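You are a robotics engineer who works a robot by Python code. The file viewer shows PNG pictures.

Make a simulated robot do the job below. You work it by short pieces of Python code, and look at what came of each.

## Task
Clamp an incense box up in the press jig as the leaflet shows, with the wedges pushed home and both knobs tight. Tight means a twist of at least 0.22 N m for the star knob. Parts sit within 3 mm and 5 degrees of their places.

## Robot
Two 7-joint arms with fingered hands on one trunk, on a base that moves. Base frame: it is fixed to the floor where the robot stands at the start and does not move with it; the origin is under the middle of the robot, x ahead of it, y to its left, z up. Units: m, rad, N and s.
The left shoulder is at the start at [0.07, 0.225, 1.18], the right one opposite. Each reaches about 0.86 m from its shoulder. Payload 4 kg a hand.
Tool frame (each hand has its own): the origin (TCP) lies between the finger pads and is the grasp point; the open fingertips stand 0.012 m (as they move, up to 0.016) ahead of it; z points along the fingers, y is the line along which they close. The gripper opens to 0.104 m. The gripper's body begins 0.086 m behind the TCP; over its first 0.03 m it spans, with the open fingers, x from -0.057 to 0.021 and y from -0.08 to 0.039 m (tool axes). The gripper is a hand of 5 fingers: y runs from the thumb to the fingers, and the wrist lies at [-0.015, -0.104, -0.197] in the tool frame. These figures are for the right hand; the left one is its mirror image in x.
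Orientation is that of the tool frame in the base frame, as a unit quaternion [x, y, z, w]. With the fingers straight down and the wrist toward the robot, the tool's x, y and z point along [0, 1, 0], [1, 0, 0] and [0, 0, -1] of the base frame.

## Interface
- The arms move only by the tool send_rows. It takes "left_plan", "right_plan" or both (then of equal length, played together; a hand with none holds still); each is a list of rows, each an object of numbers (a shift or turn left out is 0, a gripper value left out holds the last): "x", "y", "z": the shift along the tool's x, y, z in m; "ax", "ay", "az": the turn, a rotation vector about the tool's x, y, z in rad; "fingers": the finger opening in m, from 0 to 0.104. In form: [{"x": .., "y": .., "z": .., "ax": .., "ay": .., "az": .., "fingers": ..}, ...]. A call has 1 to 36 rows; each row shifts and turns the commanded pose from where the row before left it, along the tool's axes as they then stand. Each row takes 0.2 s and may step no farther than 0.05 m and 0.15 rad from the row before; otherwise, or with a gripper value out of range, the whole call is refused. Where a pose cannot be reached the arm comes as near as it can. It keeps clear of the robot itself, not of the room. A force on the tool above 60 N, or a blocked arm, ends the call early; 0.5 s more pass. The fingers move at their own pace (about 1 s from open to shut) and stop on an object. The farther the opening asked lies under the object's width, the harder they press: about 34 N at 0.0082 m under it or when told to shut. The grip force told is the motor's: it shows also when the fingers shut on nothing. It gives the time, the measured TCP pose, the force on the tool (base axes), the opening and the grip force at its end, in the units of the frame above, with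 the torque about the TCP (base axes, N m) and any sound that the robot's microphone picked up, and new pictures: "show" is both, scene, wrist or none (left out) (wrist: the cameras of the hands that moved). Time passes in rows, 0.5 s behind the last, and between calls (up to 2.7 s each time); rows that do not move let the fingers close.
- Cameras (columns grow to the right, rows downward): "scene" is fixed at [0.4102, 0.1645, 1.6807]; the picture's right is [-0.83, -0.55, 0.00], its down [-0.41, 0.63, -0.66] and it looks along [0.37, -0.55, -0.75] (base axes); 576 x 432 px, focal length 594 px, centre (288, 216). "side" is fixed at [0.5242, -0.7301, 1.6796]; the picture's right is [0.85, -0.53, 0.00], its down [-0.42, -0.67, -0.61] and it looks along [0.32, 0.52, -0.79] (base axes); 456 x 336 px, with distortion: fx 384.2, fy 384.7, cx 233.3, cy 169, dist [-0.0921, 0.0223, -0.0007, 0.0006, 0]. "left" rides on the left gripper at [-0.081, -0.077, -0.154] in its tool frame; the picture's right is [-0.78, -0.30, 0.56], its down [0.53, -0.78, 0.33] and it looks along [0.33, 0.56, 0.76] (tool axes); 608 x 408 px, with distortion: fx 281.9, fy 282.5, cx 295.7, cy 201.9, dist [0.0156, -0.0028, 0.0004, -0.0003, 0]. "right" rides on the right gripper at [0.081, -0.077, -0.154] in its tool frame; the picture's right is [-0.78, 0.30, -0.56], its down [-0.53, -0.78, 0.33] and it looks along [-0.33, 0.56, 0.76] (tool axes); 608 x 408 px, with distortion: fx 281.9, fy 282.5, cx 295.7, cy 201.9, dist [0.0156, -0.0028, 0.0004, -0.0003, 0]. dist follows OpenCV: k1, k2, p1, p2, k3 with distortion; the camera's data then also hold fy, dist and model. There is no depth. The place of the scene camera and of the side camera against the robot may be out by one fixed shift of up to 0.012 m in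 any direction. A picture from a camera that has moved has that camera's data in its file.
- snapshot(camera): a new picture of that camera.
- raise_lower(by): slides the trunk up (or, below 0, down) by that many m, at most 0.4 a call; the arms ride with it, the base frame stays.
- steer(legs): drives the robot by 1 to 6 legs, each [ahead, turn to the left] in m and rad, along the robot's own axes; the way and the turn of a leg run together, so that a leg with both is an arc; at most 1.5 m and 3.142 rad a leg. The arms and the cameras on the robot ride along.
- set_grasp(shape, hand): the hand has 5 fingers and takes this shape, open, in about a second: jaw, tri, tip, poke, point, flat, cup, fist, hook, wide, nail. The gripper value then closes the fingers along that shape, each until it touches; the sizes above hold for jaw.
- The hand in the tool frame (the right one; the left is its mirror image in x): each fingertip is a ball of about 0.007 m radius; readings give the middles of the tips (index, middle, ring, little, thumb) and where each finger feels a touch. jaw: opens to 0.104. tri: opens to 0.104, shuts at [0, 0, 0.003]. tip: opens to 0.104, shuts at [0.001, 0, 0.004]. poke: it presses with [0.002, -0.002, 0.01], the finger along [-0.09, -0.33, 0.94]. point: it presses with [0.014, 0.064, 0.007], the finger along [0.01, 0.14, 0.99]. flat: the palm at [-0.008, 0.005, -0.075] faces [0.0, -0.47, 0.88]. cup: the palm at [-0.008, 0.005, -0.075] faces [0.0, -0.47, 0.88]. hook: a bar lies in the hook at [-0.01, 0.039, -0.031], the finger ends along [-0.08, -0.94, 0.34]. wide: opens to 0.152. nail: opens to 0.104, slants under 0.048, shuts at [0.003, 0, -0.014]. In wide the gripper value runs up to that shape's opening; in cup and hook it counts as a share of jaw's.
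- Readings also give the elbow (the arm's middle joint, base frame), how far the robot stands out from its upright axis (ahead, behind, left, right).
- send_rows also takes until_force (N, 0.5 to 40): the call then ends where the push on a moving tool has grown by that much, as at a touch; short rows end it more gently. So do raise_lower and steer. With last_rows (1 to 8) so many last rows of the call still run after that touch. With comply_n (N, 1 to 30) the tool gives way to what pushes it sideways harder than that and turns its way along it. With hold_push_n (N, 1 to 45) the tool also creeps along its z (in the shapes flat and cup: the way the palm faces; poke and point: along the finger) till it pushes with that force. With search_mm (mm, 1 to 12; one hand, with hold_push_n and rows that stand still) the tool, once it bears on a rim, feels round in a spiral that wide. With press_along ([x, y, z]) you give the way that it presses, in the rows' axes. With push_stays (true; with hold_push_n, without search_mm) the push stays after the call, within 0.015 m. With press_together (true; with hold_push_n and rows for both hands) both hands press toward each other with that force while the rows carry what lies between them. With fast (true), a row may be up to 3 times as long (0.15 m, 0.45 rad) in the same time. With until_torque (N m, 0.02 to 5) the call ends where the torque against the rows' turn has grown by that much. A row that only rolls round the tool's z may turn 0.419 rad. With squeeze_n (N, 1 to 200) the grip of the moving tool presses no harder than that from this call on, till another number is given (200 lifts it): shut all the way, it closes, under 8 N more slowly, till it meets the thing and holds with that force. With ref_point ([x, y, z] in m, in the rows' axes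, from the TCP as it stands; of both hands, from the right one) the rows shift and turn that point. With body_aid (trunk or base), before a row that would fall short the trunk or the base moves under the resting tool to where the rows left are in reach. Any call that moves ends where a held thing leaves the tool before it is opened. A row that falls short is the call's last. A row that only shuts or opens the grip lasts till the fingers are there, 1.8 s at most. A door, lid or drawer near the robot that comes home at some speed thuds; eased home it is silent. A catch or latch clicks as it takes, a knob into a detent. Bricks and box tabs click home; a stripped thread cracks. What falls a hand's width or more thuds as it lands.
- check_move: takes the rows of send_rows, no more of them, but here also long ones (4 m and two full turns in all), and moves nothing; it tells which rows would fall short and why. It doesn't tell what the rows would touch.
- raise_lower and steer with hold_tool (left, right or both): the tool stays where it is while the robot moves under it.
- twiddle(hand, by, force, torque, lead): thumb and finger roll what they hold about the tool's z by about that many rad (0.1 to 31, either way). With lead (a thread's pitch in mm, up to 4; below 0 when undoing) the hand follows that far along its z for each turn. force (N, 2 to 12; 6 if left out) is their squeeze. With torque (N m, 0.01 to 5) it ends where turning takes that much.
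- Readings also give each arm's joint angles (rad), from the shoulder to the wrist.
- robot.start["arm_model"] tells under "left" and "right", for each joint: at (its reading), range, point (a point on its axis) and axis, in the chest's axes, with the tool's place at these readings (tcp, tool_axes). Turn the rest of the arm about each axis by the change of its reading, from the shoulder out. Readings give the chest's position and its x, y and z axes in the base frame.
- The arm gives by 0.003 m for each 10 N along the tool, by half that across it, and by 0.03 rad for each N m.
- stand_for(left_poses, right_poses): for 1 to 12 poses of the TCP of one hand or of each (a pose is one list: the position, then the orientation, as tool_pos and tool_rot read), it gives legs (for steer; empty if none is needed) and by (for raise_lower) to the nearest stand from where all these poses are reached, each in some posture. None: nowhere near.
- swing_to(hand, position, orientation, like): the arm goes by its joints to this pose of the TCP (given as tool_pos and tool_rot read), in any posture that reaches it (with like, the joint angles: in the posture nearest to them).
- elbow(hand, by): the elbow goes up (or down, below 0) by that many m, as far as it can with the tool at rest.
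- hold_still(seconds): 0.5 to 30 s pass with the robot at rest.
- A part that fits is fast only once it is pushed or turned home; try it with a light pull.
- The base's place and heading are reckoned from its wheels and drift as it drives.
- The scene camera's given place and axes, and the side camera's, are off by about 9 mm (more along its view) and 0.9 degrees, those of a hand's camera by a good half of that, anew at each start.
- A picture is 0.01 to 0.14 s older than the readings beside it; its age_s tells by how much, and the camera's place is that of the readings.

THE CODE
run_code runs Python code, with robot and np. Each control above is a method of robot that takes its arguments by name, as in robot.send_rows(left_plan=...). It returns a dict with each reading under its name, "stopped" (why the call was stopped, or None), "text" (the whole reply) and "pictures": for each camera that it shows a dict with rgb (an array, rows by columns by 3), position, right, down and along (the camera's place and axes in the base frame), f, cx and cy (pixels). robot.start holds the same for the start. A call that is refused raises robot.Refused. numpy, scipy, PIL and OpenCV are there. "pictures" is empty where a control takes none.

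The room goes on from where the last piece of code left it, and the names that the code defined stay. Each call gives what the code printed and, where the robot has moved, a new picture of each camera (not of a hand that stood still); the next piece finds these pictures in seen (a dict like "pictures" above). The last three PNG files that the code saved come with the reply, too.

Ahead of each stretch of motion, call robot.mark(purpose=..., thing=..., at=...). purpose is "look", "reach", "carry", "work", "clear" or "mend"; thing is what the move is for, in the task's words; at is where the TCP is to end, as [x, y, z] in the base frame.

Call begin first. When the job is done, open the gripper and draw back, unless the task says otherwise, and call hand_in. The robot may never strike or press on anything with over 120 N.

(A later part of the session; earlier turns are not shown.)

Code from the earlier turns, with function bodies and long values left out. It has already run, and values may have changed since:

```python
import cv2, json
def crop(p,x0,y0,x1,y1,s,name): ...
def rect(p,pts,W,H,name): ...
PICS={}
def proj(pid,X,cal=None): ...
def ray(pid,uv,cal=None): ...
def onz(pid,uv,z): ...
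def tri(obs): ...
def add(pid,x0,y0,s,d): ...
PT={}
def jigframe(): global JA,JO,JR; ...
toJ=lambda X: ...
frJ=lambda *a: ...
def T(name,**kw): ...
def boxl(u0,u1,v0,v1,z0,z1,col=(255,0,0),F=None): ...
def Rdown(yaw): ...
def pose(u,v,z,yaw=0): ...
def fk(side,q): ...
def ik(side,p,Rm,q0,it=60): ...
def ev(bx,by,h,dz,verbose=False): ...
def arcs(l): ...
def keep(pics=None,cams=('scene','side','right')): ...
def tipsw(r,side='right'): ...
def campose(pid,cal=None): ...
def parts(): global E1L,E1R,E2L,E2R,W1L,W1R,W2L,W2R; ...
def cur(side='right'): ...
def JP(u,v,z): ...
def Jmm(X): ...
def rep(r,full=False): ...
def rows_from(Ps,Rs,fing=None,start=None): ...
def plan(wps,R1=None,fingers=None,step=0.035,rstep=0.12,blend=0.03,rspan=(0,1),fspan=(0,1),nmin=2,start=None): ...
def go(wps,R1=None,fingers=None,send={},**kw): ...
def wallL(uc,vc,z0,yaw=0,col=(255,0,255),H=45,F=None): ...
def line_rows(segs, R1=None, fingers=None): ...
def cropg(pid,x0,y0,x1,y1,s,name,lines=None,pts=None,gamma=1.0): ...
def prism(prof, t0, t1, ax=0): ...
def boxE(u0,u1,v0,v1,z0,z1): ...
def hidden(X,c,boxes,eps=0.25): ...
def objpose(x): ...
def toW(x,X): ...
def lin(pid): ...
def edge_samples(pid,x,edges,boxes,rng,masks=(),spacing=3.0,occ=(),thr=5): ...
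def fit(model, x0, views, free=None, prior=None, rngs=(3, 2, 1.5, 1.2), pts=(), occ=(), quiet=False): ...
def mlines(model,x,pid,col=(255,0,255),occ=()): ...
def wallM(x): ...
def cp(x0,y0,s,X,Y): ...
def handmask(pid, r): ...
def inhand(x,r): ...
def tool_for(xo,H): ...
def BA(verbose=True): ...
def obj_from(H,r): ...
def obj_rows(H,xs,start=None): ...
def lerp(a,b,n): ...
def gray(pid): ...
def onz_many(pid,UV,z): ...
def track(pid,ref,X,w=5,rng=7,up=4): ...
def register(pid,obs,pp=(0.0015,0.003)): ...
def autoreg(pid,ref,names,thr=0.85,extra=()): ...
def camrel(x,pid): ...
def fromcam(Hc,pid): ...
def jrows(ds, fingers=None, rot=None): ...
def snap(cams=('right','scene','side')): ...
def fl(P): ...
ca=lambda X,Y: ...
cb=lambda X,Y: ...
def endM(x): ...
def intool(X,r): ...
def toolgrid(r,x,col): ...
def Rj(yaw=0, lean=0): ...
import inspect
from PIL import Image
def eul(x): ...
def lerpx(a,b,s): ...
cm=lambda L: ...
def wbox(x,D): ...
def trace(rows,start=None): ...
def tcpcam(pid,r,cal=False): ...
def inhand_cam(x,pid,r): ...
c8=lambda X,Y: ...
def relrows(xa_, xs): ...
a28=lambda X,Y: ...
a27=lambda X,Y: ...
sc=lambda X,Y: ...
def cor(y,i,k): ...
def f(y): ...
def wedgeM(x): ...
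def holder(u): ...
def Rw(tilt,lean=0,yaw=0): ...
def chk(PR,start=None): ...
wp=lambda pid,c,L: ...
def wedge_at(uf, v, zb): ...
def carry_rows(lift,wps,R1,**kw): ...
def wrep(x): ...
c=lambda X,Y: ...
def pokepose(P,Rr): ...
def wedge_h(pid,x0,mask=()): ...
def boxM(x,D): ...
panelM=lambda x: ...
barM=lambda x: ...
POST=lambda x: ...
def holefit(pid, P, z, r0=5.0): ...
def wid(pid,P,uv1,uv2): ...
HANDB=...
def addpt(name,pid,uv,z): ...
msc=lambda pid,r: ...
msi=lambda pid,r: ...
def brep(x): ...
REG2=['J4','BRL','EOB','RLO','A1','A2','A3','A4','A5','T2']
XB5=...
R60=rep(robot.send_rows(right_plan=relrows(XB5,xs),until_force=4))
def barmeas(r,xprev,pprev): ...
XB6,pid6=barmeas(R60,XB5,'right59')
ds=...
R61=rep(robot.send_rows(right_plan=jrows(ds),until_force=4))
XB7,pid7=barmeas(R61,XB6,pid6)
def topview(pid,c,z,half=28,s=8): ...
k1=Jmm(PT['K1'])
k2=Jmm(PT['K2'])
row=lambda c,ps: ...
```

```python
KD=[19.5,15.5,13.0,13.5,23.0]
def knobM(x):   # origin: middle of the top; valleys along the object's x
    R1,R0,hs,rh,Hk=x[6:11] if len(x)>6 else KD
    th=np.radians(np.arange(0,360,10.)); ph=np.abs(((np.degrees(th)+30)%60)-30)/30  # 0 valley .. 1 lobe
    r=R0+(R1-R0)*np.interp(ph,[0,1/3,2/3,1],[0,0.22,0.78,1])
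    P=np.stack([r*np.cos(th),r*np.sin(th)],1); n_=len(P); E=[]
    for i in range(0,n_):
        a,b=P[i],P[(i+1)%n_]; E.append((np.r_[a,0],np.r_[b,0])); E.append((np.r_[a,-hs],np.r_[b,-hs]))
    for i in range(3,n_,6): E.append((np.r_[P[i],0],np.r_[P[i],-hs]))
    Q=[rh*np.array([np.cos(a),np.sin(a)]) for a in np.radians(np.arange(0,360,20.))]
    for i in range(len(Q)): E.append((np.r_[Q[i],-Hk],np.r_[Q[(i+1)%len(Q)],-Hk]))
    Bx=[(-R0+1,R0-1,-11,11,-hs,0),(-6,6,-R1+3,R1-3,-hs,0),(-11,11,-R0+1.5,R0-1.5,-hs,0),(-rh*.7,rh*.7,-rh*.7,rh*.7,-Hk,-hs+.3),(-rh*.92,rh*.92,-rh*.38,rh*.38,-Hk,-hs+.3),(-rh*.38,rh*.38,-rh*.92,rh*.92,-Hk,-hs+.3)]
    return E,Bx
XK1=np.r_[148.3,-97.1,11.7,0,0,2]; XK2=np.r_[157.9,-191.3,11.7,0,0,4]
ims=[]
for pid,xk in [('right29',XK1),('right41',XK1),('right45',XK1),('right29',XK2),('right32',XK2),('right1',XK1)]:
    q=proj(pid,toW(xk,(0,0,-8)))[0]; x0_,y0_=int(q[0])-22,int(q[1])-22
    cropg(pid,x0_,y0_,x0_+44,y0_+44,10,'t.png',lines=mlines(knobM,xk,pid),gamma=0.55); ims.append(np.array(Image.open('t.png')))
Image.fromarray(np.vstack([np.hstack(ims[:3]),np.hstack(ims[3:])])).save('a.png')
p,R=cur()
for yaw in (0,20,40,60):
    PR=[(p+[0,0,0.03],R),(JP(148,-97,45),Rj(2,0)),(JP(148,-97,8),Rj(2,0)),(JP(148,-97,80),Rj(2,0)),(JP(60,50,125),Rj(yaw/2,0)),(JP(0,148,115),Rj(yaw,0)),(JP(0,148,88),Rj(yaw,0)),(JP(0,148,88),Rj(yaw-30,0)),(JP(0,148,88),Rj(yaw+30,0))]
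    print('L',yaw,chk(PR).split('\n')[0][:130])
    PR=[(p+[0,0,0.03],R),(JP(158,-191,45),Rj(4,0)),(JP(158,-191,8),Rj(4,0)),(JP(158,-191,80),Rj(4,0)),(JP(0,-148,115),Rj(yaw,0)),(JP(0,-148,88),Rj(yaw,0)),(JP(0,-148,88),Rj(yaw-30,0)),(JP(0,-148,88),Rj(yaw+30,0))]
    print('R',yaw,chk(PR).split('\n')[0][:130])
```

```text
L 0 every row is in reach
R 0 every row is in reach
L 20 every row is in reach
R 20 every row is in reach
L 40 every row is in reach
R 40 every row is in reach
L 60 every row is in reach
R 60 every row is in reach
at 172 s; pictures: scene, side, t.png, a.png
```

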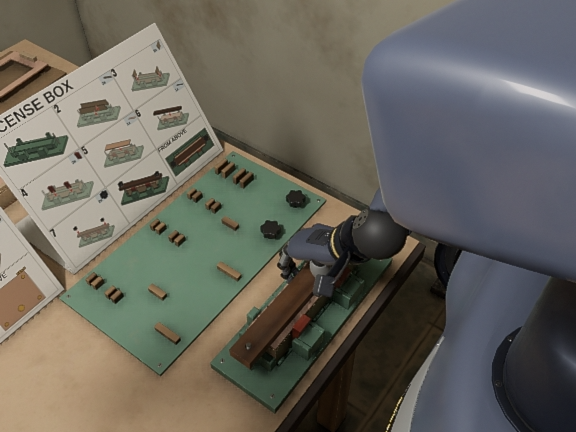

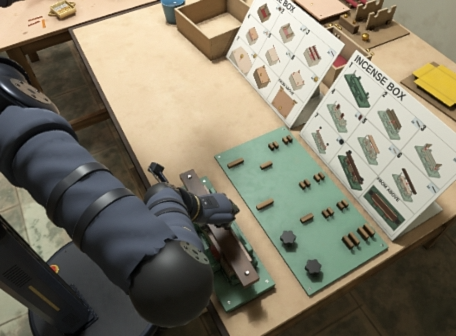

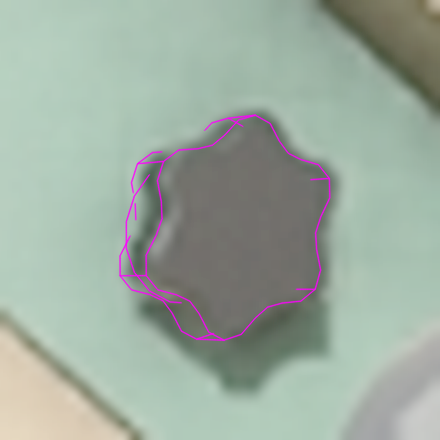

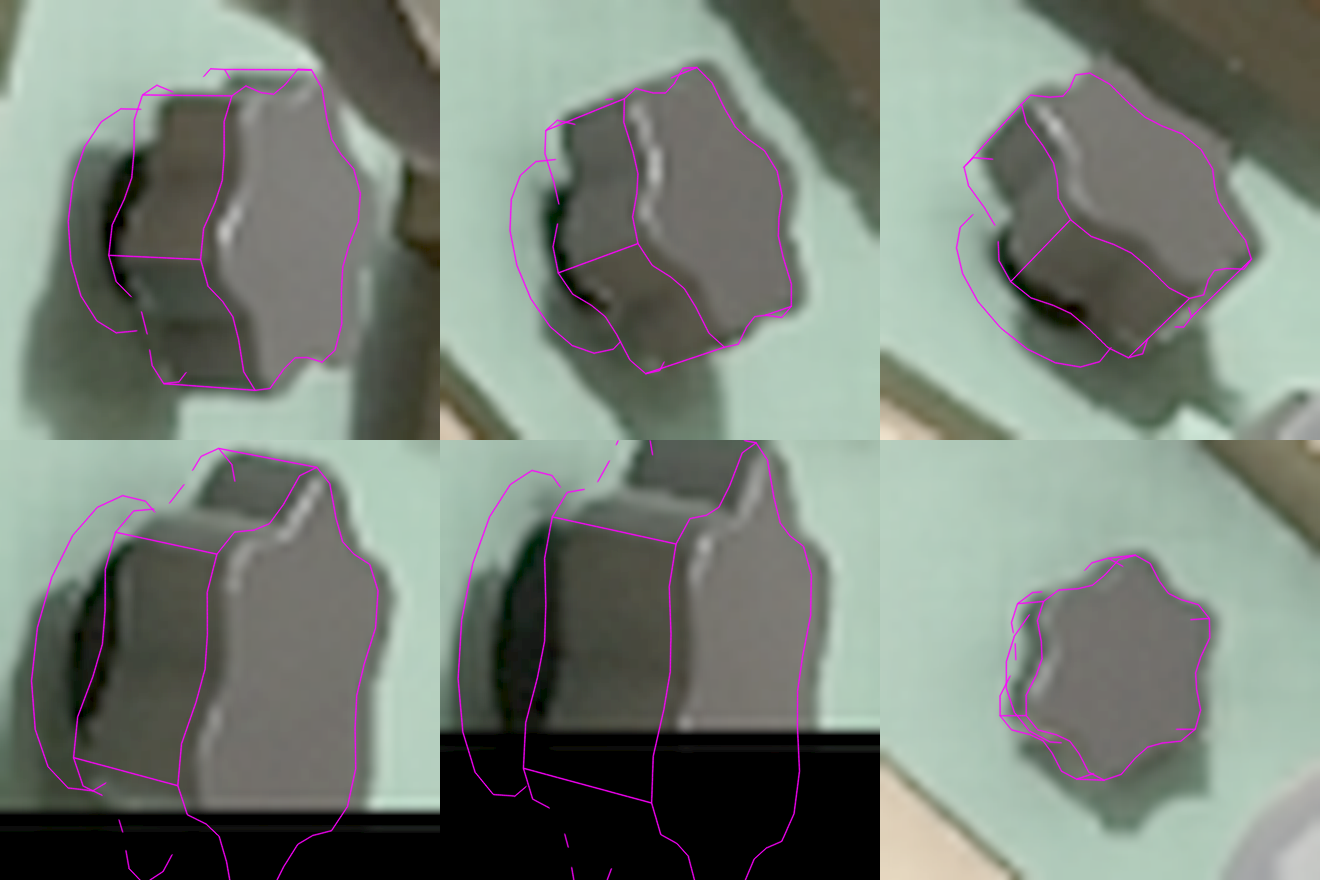

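```python
p,R=cur()
robot.mark(purpose='clear',thing='bar',at=[float(v) for v in p+[0,0,0.025]])
r=rep(robot.send_rows(right_plan=[{'fingers':0.052},{}]+jrows([(0,0,5),(0,0,10),(1,-1,10)])))
Rg=Rw(0.7,0,2); Pg=JP(148.8,-97.1,11); Ph=Pg+[0,0,0.031]
robot.mark(purpose='reach',thing='first knob',at=[float(v) for v in Pg])
r=go([JP(20,-14,101),JP(125,-82,88),Ph],Rg,step=0.034,blend=0.04)
R62=rep(robot.set_grasp(shape='tip',hand='right'))
```

```text
t 174.3 stopped: None | TCP(J) [-0.8  0.3 88. ] rot(J)deg [-0.38 -1.06 -1.06] F(J) [-0.4 -0.1  0.3] T [-0.041  0.018  0.02 ] open 0.052 gripF 0.0
    right_fingertips: [[0.0091, 0.0335, 0.0045], [-0.0087, 0.0338, 0.0044], [-0.0253, -0.0072, -0.056], [-0.0364, -0.0075, -0.0612], [-0.0002, -0.0337, 0.0032]]
    right_joint angles: [0.609, 1.564, -1.593, 2.374, -0.066, -0.995, 1.841]
    right_elbow: [0.532, -0.5656, 1.2737]
    right joints allow a turn about the tool's z of: [1.571, -0.698]
    trunk travel left (down, up): [-0.788, 0.152]
t 176.5 stopped: None | TCP(J) [152.4 -97.4  42.7] rot(J)deg [-0.32 -0.33  1.7 ] F(J) [0.1 0.7 1.1] T [-0.021  0.029  0.   ] open 0.052 gripF 0.0
    right_fingertips: [[0.0091, 0.0335, 0.0045], [-0.0087, 0.0338, 0.0044], [-0.0253, -0.0072, -0.056], [-0.0364, -0.0075, -0.0612], [-0.0002, -0.0337, 0.0032]]
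    right_joint angles: [0.766, 1.445, -1.538, 1.723, 0.368, -0.456, 1.4]
    right_elbow: [0.5595, -0.5505, 1.2496]
    right joints allow a turn about the tool's z of: [2.793, -0.175]
    trunk travel left (down, up): [-0.788, 0.152]
t 177.4 stopped: None | TCP(J) [152.4 -97.3  43. ] rot(J)deg [-0.32 -0.33  1.62] F(J) [ 1.1  0.2 -0.8] T [ 0.021 -0.019 -0.02 ] open 0.093 gripF 0.1
    right_fingertips: [[0.0007, 0.0574, 0.0013], [-0.0089, -0.0035, -0.0434], [-0.0253, -0.0072, -0.056], [-0.0364, -0.0075, -0.0612], [0.0002, -0.0595, 0.0026]]
    right_joint angles: [0.766, 1.445, -1.536, 1.724, 0.365, -0.459, 1.401]
    right_elbow: [0.5616, -0.5538, 1.2522]
    trunk travel left (down, up): [-0.788, 0.152]
at 178 s; pictures: scene, right, side
```

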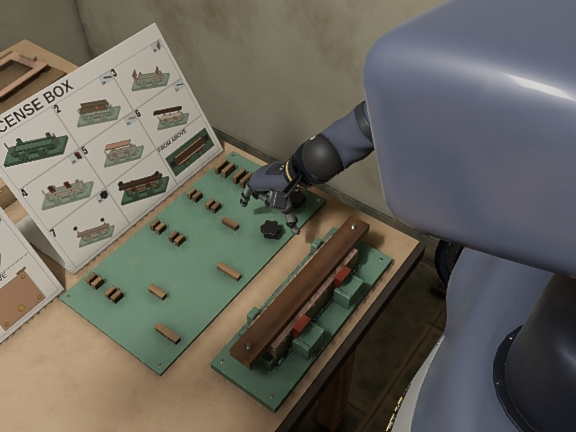

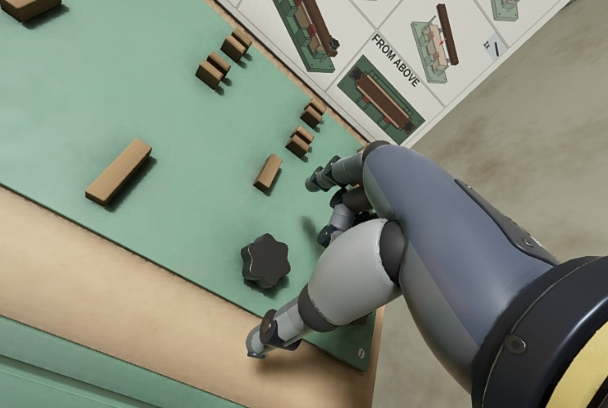

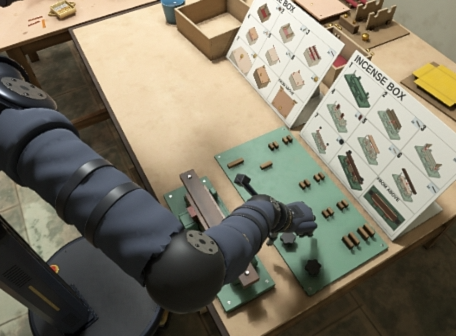

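```python
n=keep(); print(n)
print(proj('right62',PT['T4']))
cropg('right62',230,220,380,370,8,'b.png',pts=[PT['T4']],gamma=0.55)
XK1=np.r_[148.5,-97.1,13.3,0,0,2]
KD=[19.5,15.8,12.0,10.0,23.5]
xk=fit(knobM,np.r_[XK1,KD],{'right29':[[(290,270),(330,270),(330,300),(312,290)]],'right41':[],'right45':[],'right44':[],'right1':[],'scene61':[],'side61':[]},free=[0,1,2,5,6,7,8,9,10],prior=[1,1,2,.3,.3,4,1,1,2,2,1],rngs=(2,1.5,1.2))
ims=[]
for pid in ['right29','right41','right45','right62','scene62','side61']:
    q=proj(pid,toW(xk,(0,0,-8)))[0]; hw=22 if pid!='right62' else 44; x0_,y0_=int(q[0])-hw,int(q[1])-hw
    cropg(pid,x0_,y0_,x0_+2*hw,y0_+2*hw,220/hw,'t.png',lines=mlines(knobM,xk,pid),gamma=0.55); ims.append(np.array(Image.open('t.png')))
Image.fromarray(np.vstack([np.hstack(ims[:3]),np.hstack(ims[3:])])).save('a.png')
```

```text
kept ['scene62', 'side62', 'right62']
62
[[361.2683 353.6066]]
fit [148.96 -97.44  13.3    0.     0.     0.47  20.16  15.8   12.    10.    23.5 ] 
   sd [0.38 0.21 2.   0.94 0.2  1.   2.   2.   1.  ] {'right29': 4, 'right41': 3, 'right45': 4, 'right44': 4, 'right1': 0, 'scene61': 4, 'side61': 0} med res px 0.07
at 178 s; pictures: b.png, t.png, a.png
```

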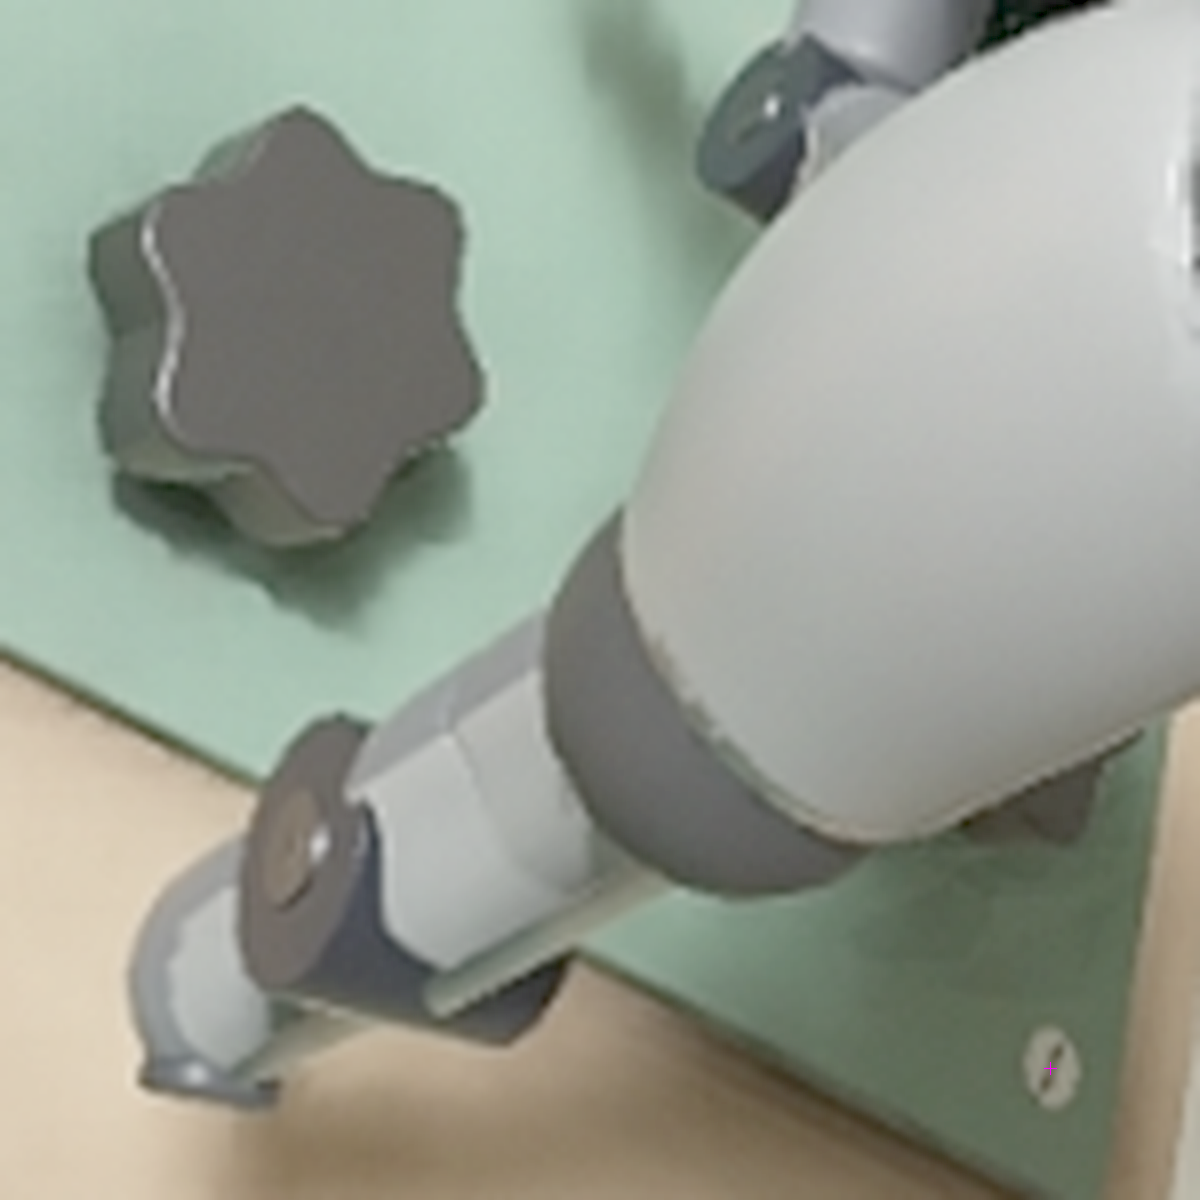

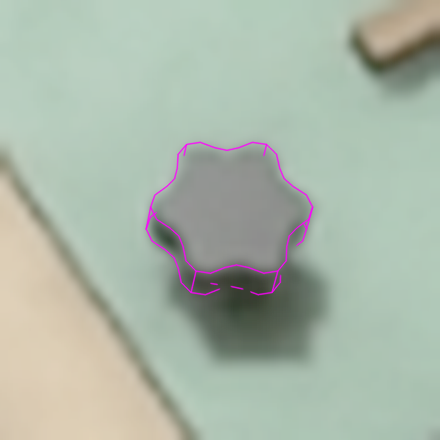

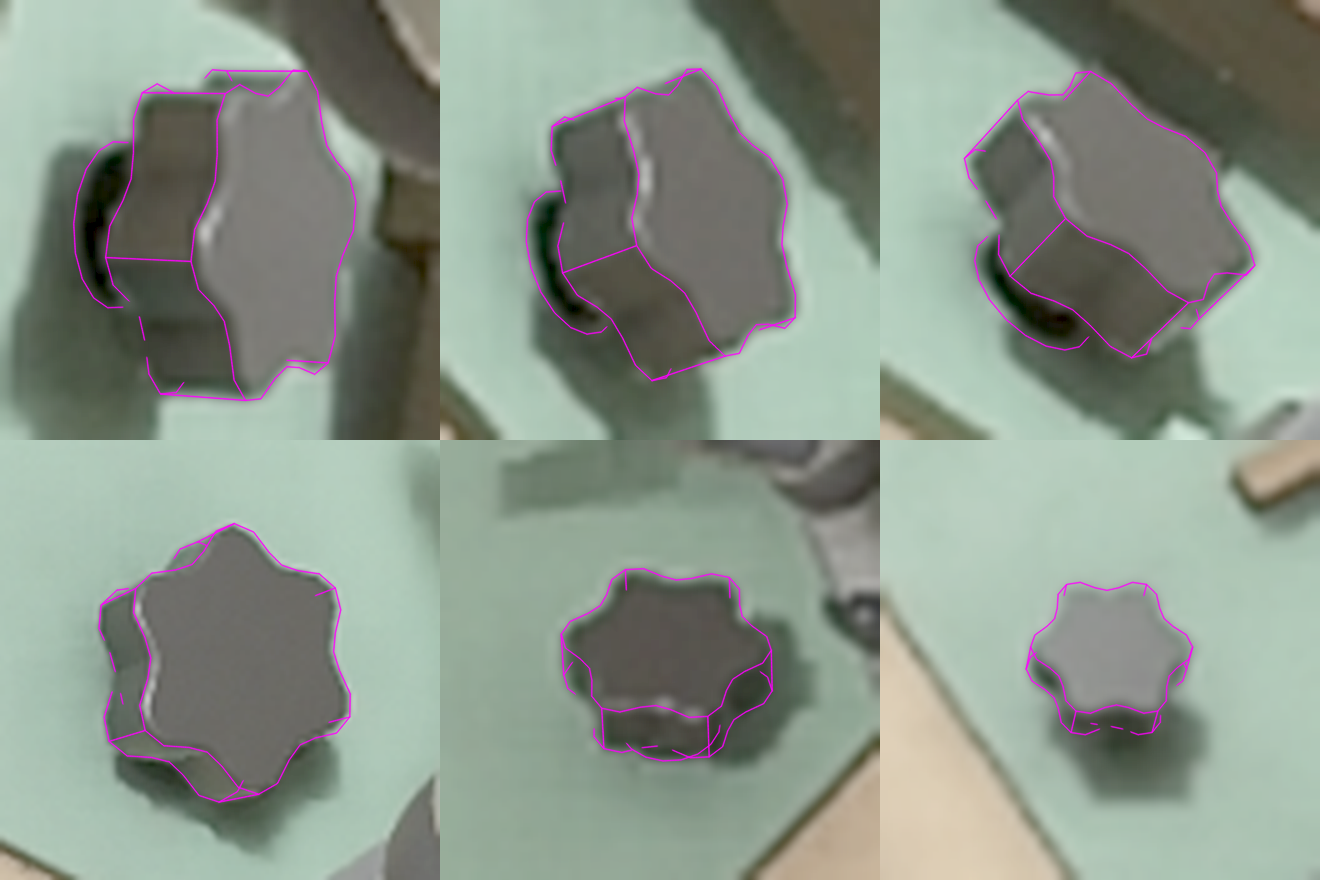

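```python
src=inspect.getsource(edge_samples)
src=src.replace("if cl[-1]<4: continue","if cl[-1]<0.8: continue").replace("s=np.interp((np.arange(n)+0.5)/n*(cl[-1]-3)+1.5,cl,ss)","s=np.interp((np.arange(n)+0.5)/n*(cl[-1]-3)+1.5 if cl[-1]>=4 else np.array([cl[-1]/2]),cl,ss)")
exec(src)
register('right62',[(PT['T4'],cp(230,220,8,1051,1068))])
xk=fit(knobM,np.r_[148.9,-97.3,13.3,0,0,1.5,19.8,15.8,12,10,23.5],{'right29':[[(290,270),(330,270),(330,300),(312,290)]],'right41':[],'right45':[],'right44':[],'right62':[],'scene61':[],'side61':[]},free=[0,1,2,5,6,7,8,9,10],prior=[1,1,2,.3,.3,4,1,1,2,2,1],rngs=(1.5,1.2,1.0))
ims=[]
for pid in ['right29','right41','right45','right62','scene62','side61']:
    q=proj(pid,toW(xk,(0,0,-8)))[0]; hw=22 if pid!='right62' else 44; x0_,y0_=int(q[0])-hw,int(q[1])-hw
    cropg(pid,x0_,y0_,x0_+2*hw,y0_+2*hw,220/hw,'t.png',lines=mlines(knobM,xk,pid),gamma=0.55); ims.append(np.array(Image.open('t.png')))
Image.fromarray(np.vstack([np.hstack(ims[:3]),np.hstack(ims[3:])])).save('a.png')
print(Jmm(tcpcam('right62',R62,True)))
```

```text
reg right62 shift(J,mm) [-0.1  0.  -0. ] rot mrad [-0.1 -0.1  0.1] res [0.]
fit [148.63 -97.23  13.77   0.     0.     1.05  19.91  15.67  12.68   9.76  23.2 ] 
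   sd [0.11 0.08 0.12 0.35 0.09 0.11 0.16 0.24 0.27] {'right29': 54, 'right41': 58, 'right45': 57, 'right44': 57, 'right62': 50, 'scene61': 53, 'side61': 44} med res px 0.19
[151.5489 -97.3058  42.8751]
at 178 s; pictures: t.png, a.png
```

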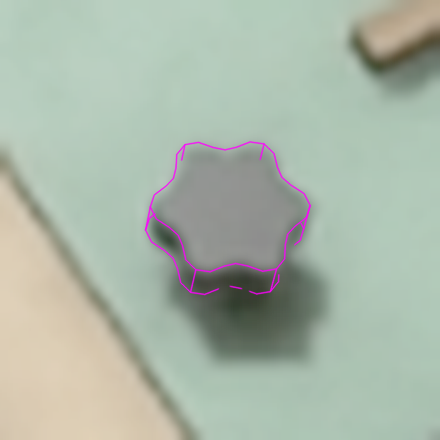

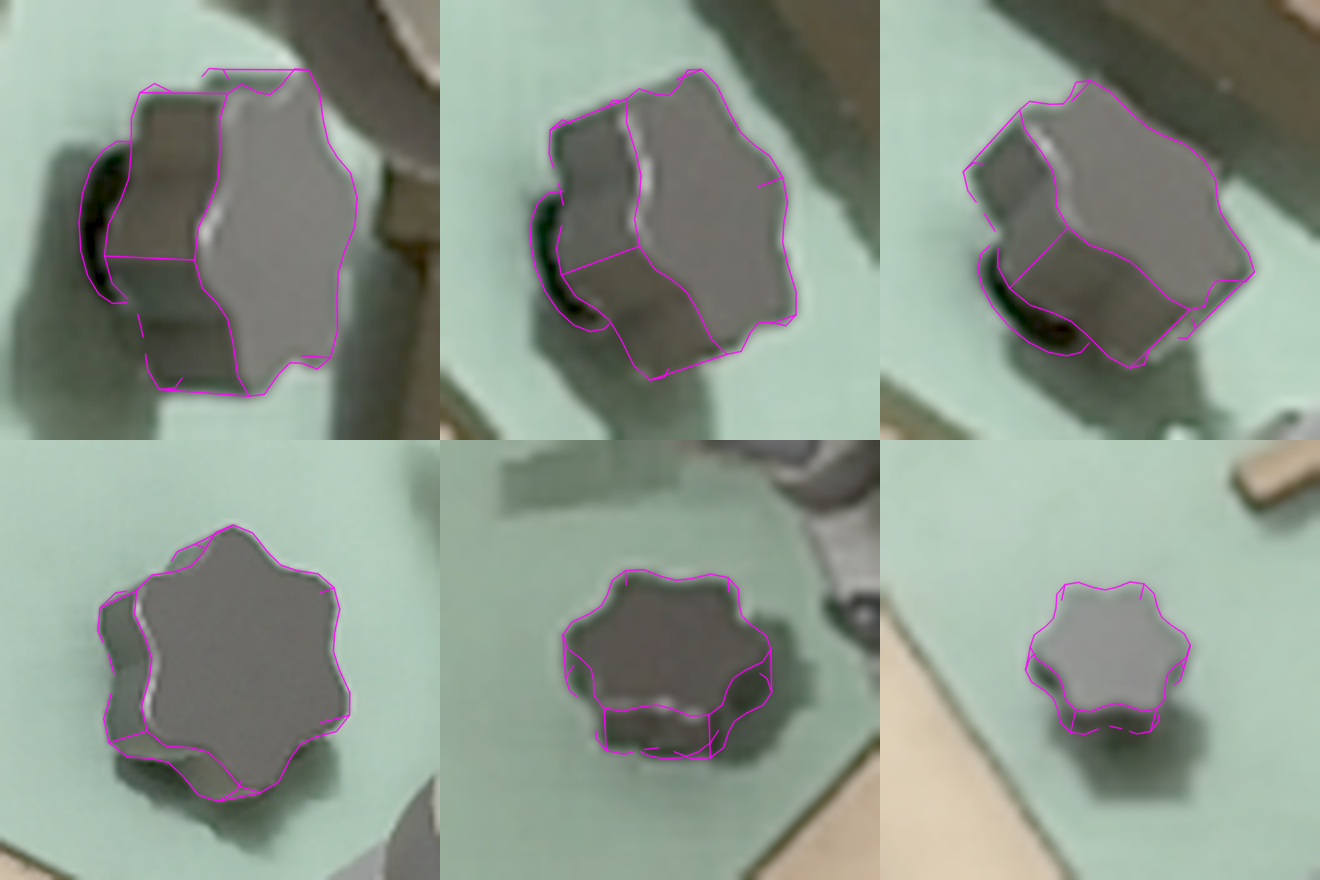

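```python
KD=[19.9,15.7,12.8,9.9,23.8]
XK1=np.r_[148.63,-97.23,13.7,0,0,1.05]
tc=Jmm(tcpcam('right62',R62,True))*0.6+Jmm(cur()[0])*0.4
d=np.array([148.7,-97.4,10.8])-tc; print(d)
rows=jrows([d*[0.5,0.5,0.1],d*[0.4,0.4,0.22],d*[0.1,0.1,0.3],d*[0,0,0.25],d*[0,0,0.13]],fingers=0.044,rot=[(0,0,-0.5)])+[{'fingers':0.034},{'fingers':0.0}]
R63=rep(robot.send_rows(right_plan=rows,squeeze_n=7))
print(np.round(Jmm(tipsw(R63)),1))
```

```text
[ -3.176   -0.1066 -32.1357]
t 182.3 stopped: None | TCP(J) [146.4 -98.3  11.2] rot(J)deg [-0.32 -0.33  1.62] F(J) [-0.1 -1.   0.4] T [-0.008 -0.04  -0.01 ] open 0.0334 gripF 6.9
    right_mean force: [0.06, 0.17, 0.11]
    right_fingertips: [[-0.0003, 0.0221, 0.0037], [-0.0092, -0.0031, -0.0536], [-0.0242, -0.0075, -0.0609], [-0.0352, -0.0082, -0.0661], [0.0008, -0.0241, 0.0029]]
    right_touch: [[-0.0003, 0.0158, 0.0037], -, -, -, [0.0002, -0.018, 0.0029]]
    right_joint angles: [0.688, 1.386, -1.524, 1.651, 0.225, -0.426, 1.532]
    right_elbow: [0.5682, -0.5432, 1.2311]
    right joints allow a turn about the tool's z of: [2.793, -0.349]
    trunk travel left (down, up): [-0.788, 0.152]
[[ 168.5  -98.     7.7]
 [ 143.2 -107.3   64.9]
 [ 139.2 -122.4   72.2]
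 [ 138.8 -133.4   77.5]
 [ 122.3  -98.2    8.2]]
at 182 s; pictures: scene, right, side
```

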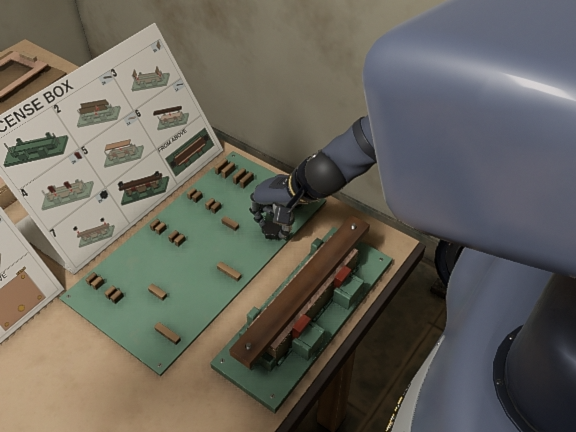

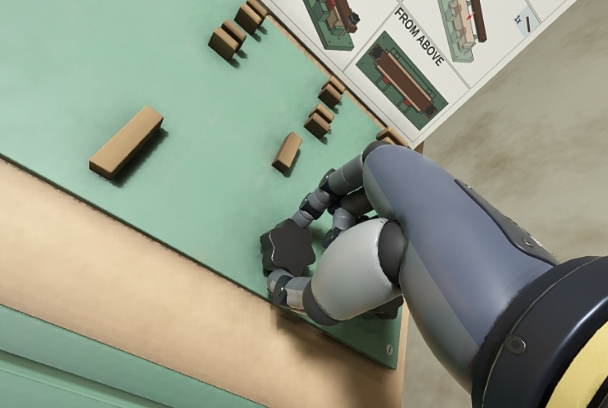

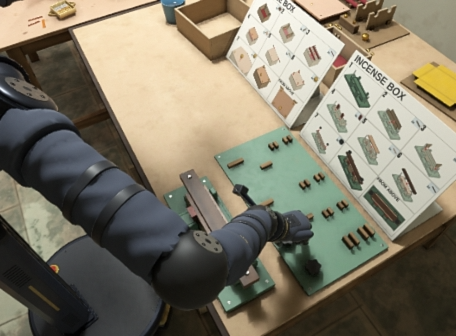

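```python
n=keep(); print(n)
cropg('right63',240,195,340,305,10,'b.png',gamma=0.5)
register('right63',[(PT['T4'],track('right63','right62',PT['T4'])[0])])
HANDK=[[(262,272),(275,266),(292,270),(312,276),(325,250),(360,220),(400,300),(320,330),(268,310)],[(287,219),(300,200),(340,150),(380,140),(370,220),(325,232),(310,229),(300,229)]]
xk=fit(knobM,XK1+[-1.5,-0.3,0,0,0,0],{'right63':HANDK},free=[0,1,5],prior=[2,2,1,1,1,4],rngs=(3,2.5,2,1.5,1.2))
xk=fit(knobM,xk,{'right63':HANDK},prior=[1,1,.7,3,3,3],rngs=(1.5,1.2))
cropg('right63',240,195,340,305,10,'a.png',lines=mlines(knobM,xk,'right63'),gamma=0.5)
Hk=inhand_cam(xk,'right63',R63); print(Hk[0]*1000,Jmm(tcpcam('right63',R63,True)))
```

```text
kept ['scene63', 'side63', 'right63']
63
reg right63 shift(J,mm) [-0.5  0.1 -0.3] rot mrad [-0.4 -0.3  0.3] res [0.]
fit [146.01 -97.22  13.7    0.     0.     1.25] 
   sd [0.11 0.08 0.47] {'right63': 39} med res px 0.15
fit [146.31 -97.34  13.24  -0.78   1.2    1.1 ] 
   sd [0.31 0.27 0.58 0.56 0.75 0.46] {'right63': 40} med res px 0.13
[ 1.587  -0.9316 -3.1846] [147.3072 -98.9125  10.0708]
at 182 s; pictures: b.png, a.png
```

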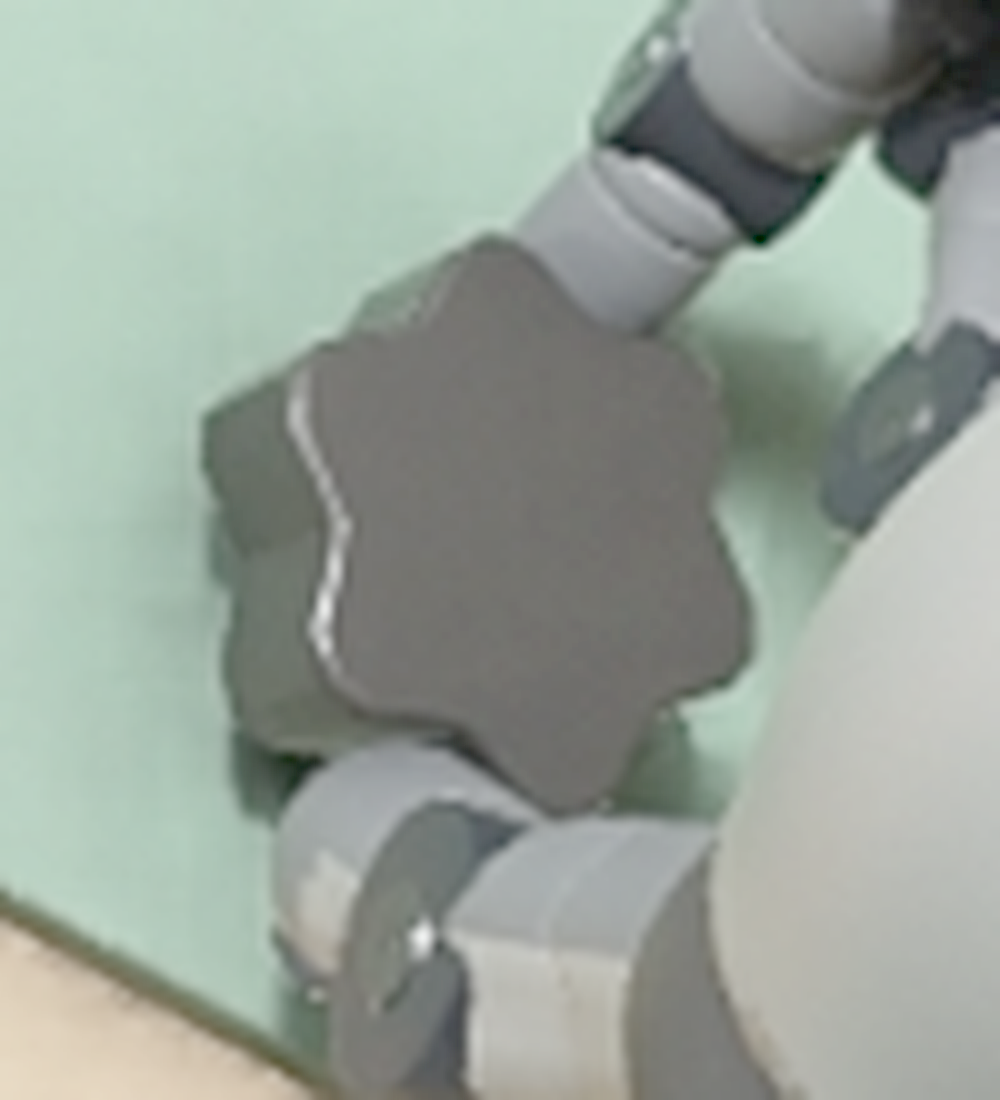

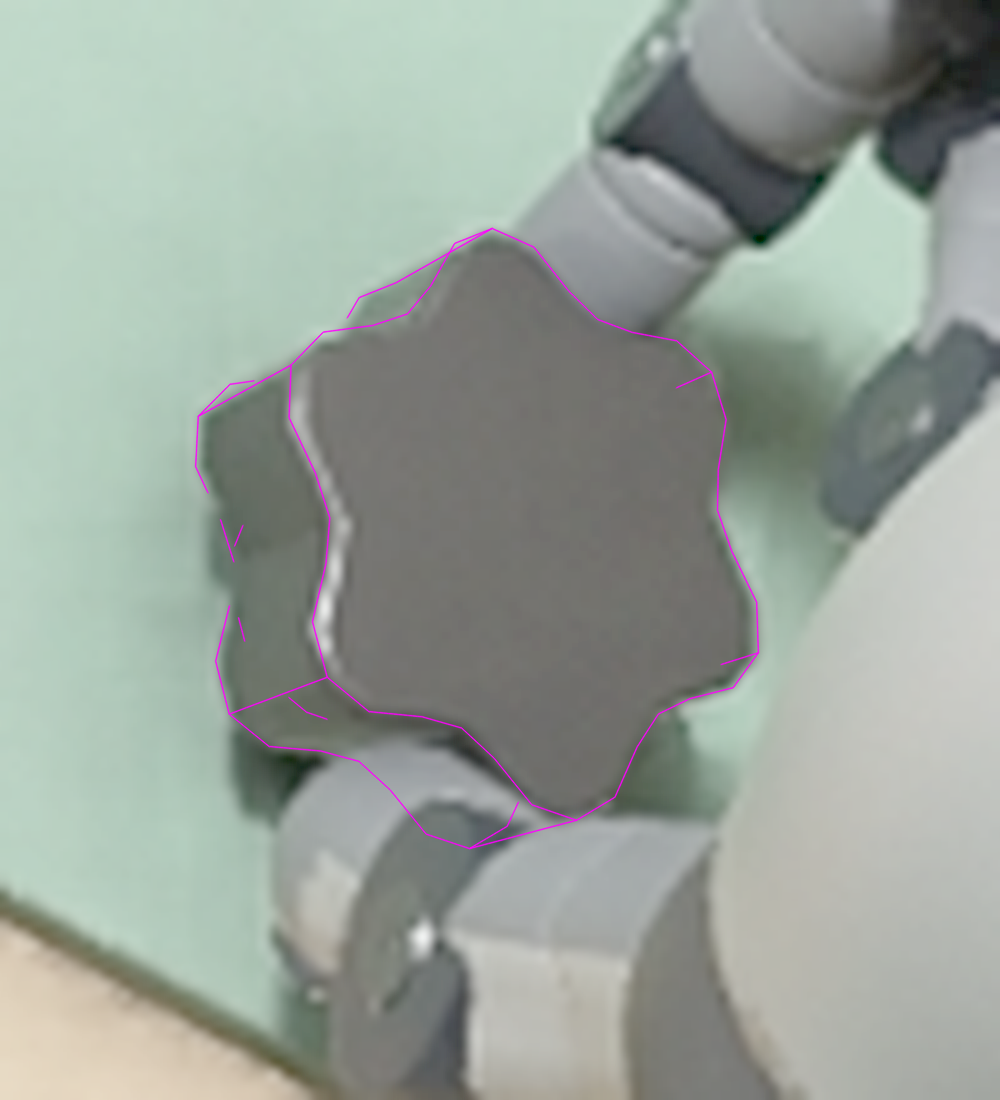

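```python
xk[3:5]=[-0.2,0.3]
Hk=inhand_cam(xk,'right63',R63)
xh=np.r_[0,148.0,107,0,0,10]
Ph,Rh=tool_for(xh,Hk); print(Jmm(Ph))
rows=carry_rows([2,6,9],[JP(135,-75,85),JP(25,120,118),Ph],Rh,step=0.034,blend=0.05,rspan=(0.2,0.8))
for p_,R_ in trace(rows): print(np.round(Jmm(p_)),end='; ')
print(len(rows),robot.check_move(right_plan=rows+jrows([(0,0,-20)]))['text'][:100])
robot.mark(purpose='carry',thing='first knob',at=[float(v) for v in Ph-np.array([0,0,0.009])])
R64=rep(robot.send_rows(right_plan=rows))
```

```text
[  1.2412 146.6091 103.8294]
[146. -98.  13.]; [146. -98.  19.]; [146. -98.  28.]; [144. -92.  42.]; [139. -84.  59.]; [130. -67.  77.]; [116. -41.  90.]; [100. -13.  95.]; [ 84.  15. 100.]; [ 69.  43. 105.]; [ 53.  70. 110.]; [ 37.  98. 113.]; [ 22. 120. 112.]; [ 11. 136. 109.]; [  4. 144. 105.]; [  1. 147. 104.]; 16 every row is in reach
right fingertips at the last pose, as now bent (base frame): [[0.746, -0.173, 
t 185.8 stopped: None | TCP(J) [  1.9 147.4 104.5] rot(J)deg [ 0.02 -0.81 10.3 ] F(J) [-1.4 -0.2  0.1] T [-0.01  0.01  0.02] open 0.0334 gripF 7.3
    right_fingertips: [[-0.0003, 0.0221, 0.0037], [-0.0088, -0.0019, -0.0593], [-0.0247, -0.0042, -0.0648], [-0.0372, -0.0046, -0.0716], [-0.0003, -0.0235, 0.0019]]
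    right_touch: [[0.0004, 0.0175, 0.0043], -, -, -, [0.0007, -0.0192, 0.0035]]
    right_joint angles: [0.737, 1.14, -1.562, 2.417, 0.087, -1.333, 1.613]
    right_elbow: [0.616, -0.5066, 1.1752]
    right joints allow a turn about the tool's z of: [1.222, -1.047]
    trunk travel left (down, up): [-0.788, 0.152]
at 186 s; pictures: scene, right, side
```

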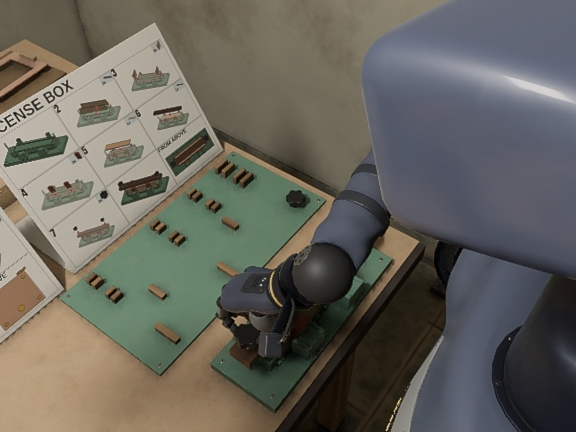

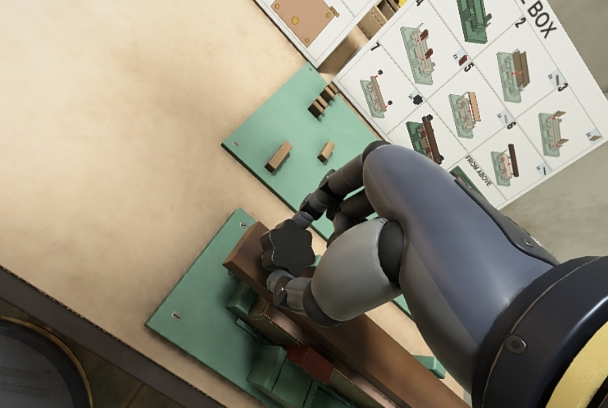

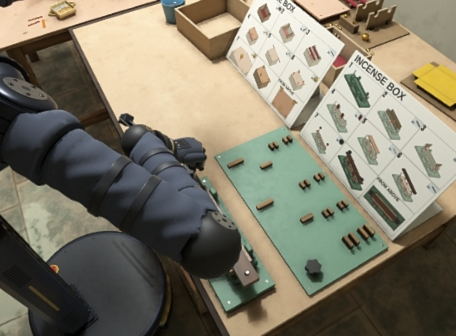

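```python
n=keep(); print(n)
xp=fromcam(camrel(xk,'right63'),'right64'); print(xp)
RN=['J1','J2','T1','T2','EOB','RLO','A1','A2','A3','SL']
cropg('right64',140,190,330,400,6,'a.png',lines=mlines(knobM,xp,'right64')+mlines(barM,XB7,'right64',(0,255,255)),pts=[PT[k] for k in RN],gamma=0.5)
cropg('right64',215,55,335,175,8,'b.png',pts=[PT[k] for k in RN],gamma=0.7)
cropg('scene64',215,305,285,375,13,'c.png',lines=mlines(knobM,xp,'scene64'),gamma=0.5)
```

```text
kept ['scene64', 'side64', 'right64']
64
[ -0.2243 149.3662 107.4176   0.2127  -0.1685   9.7045]
at 186 s; pictures: a.png, b.png, c.png
```

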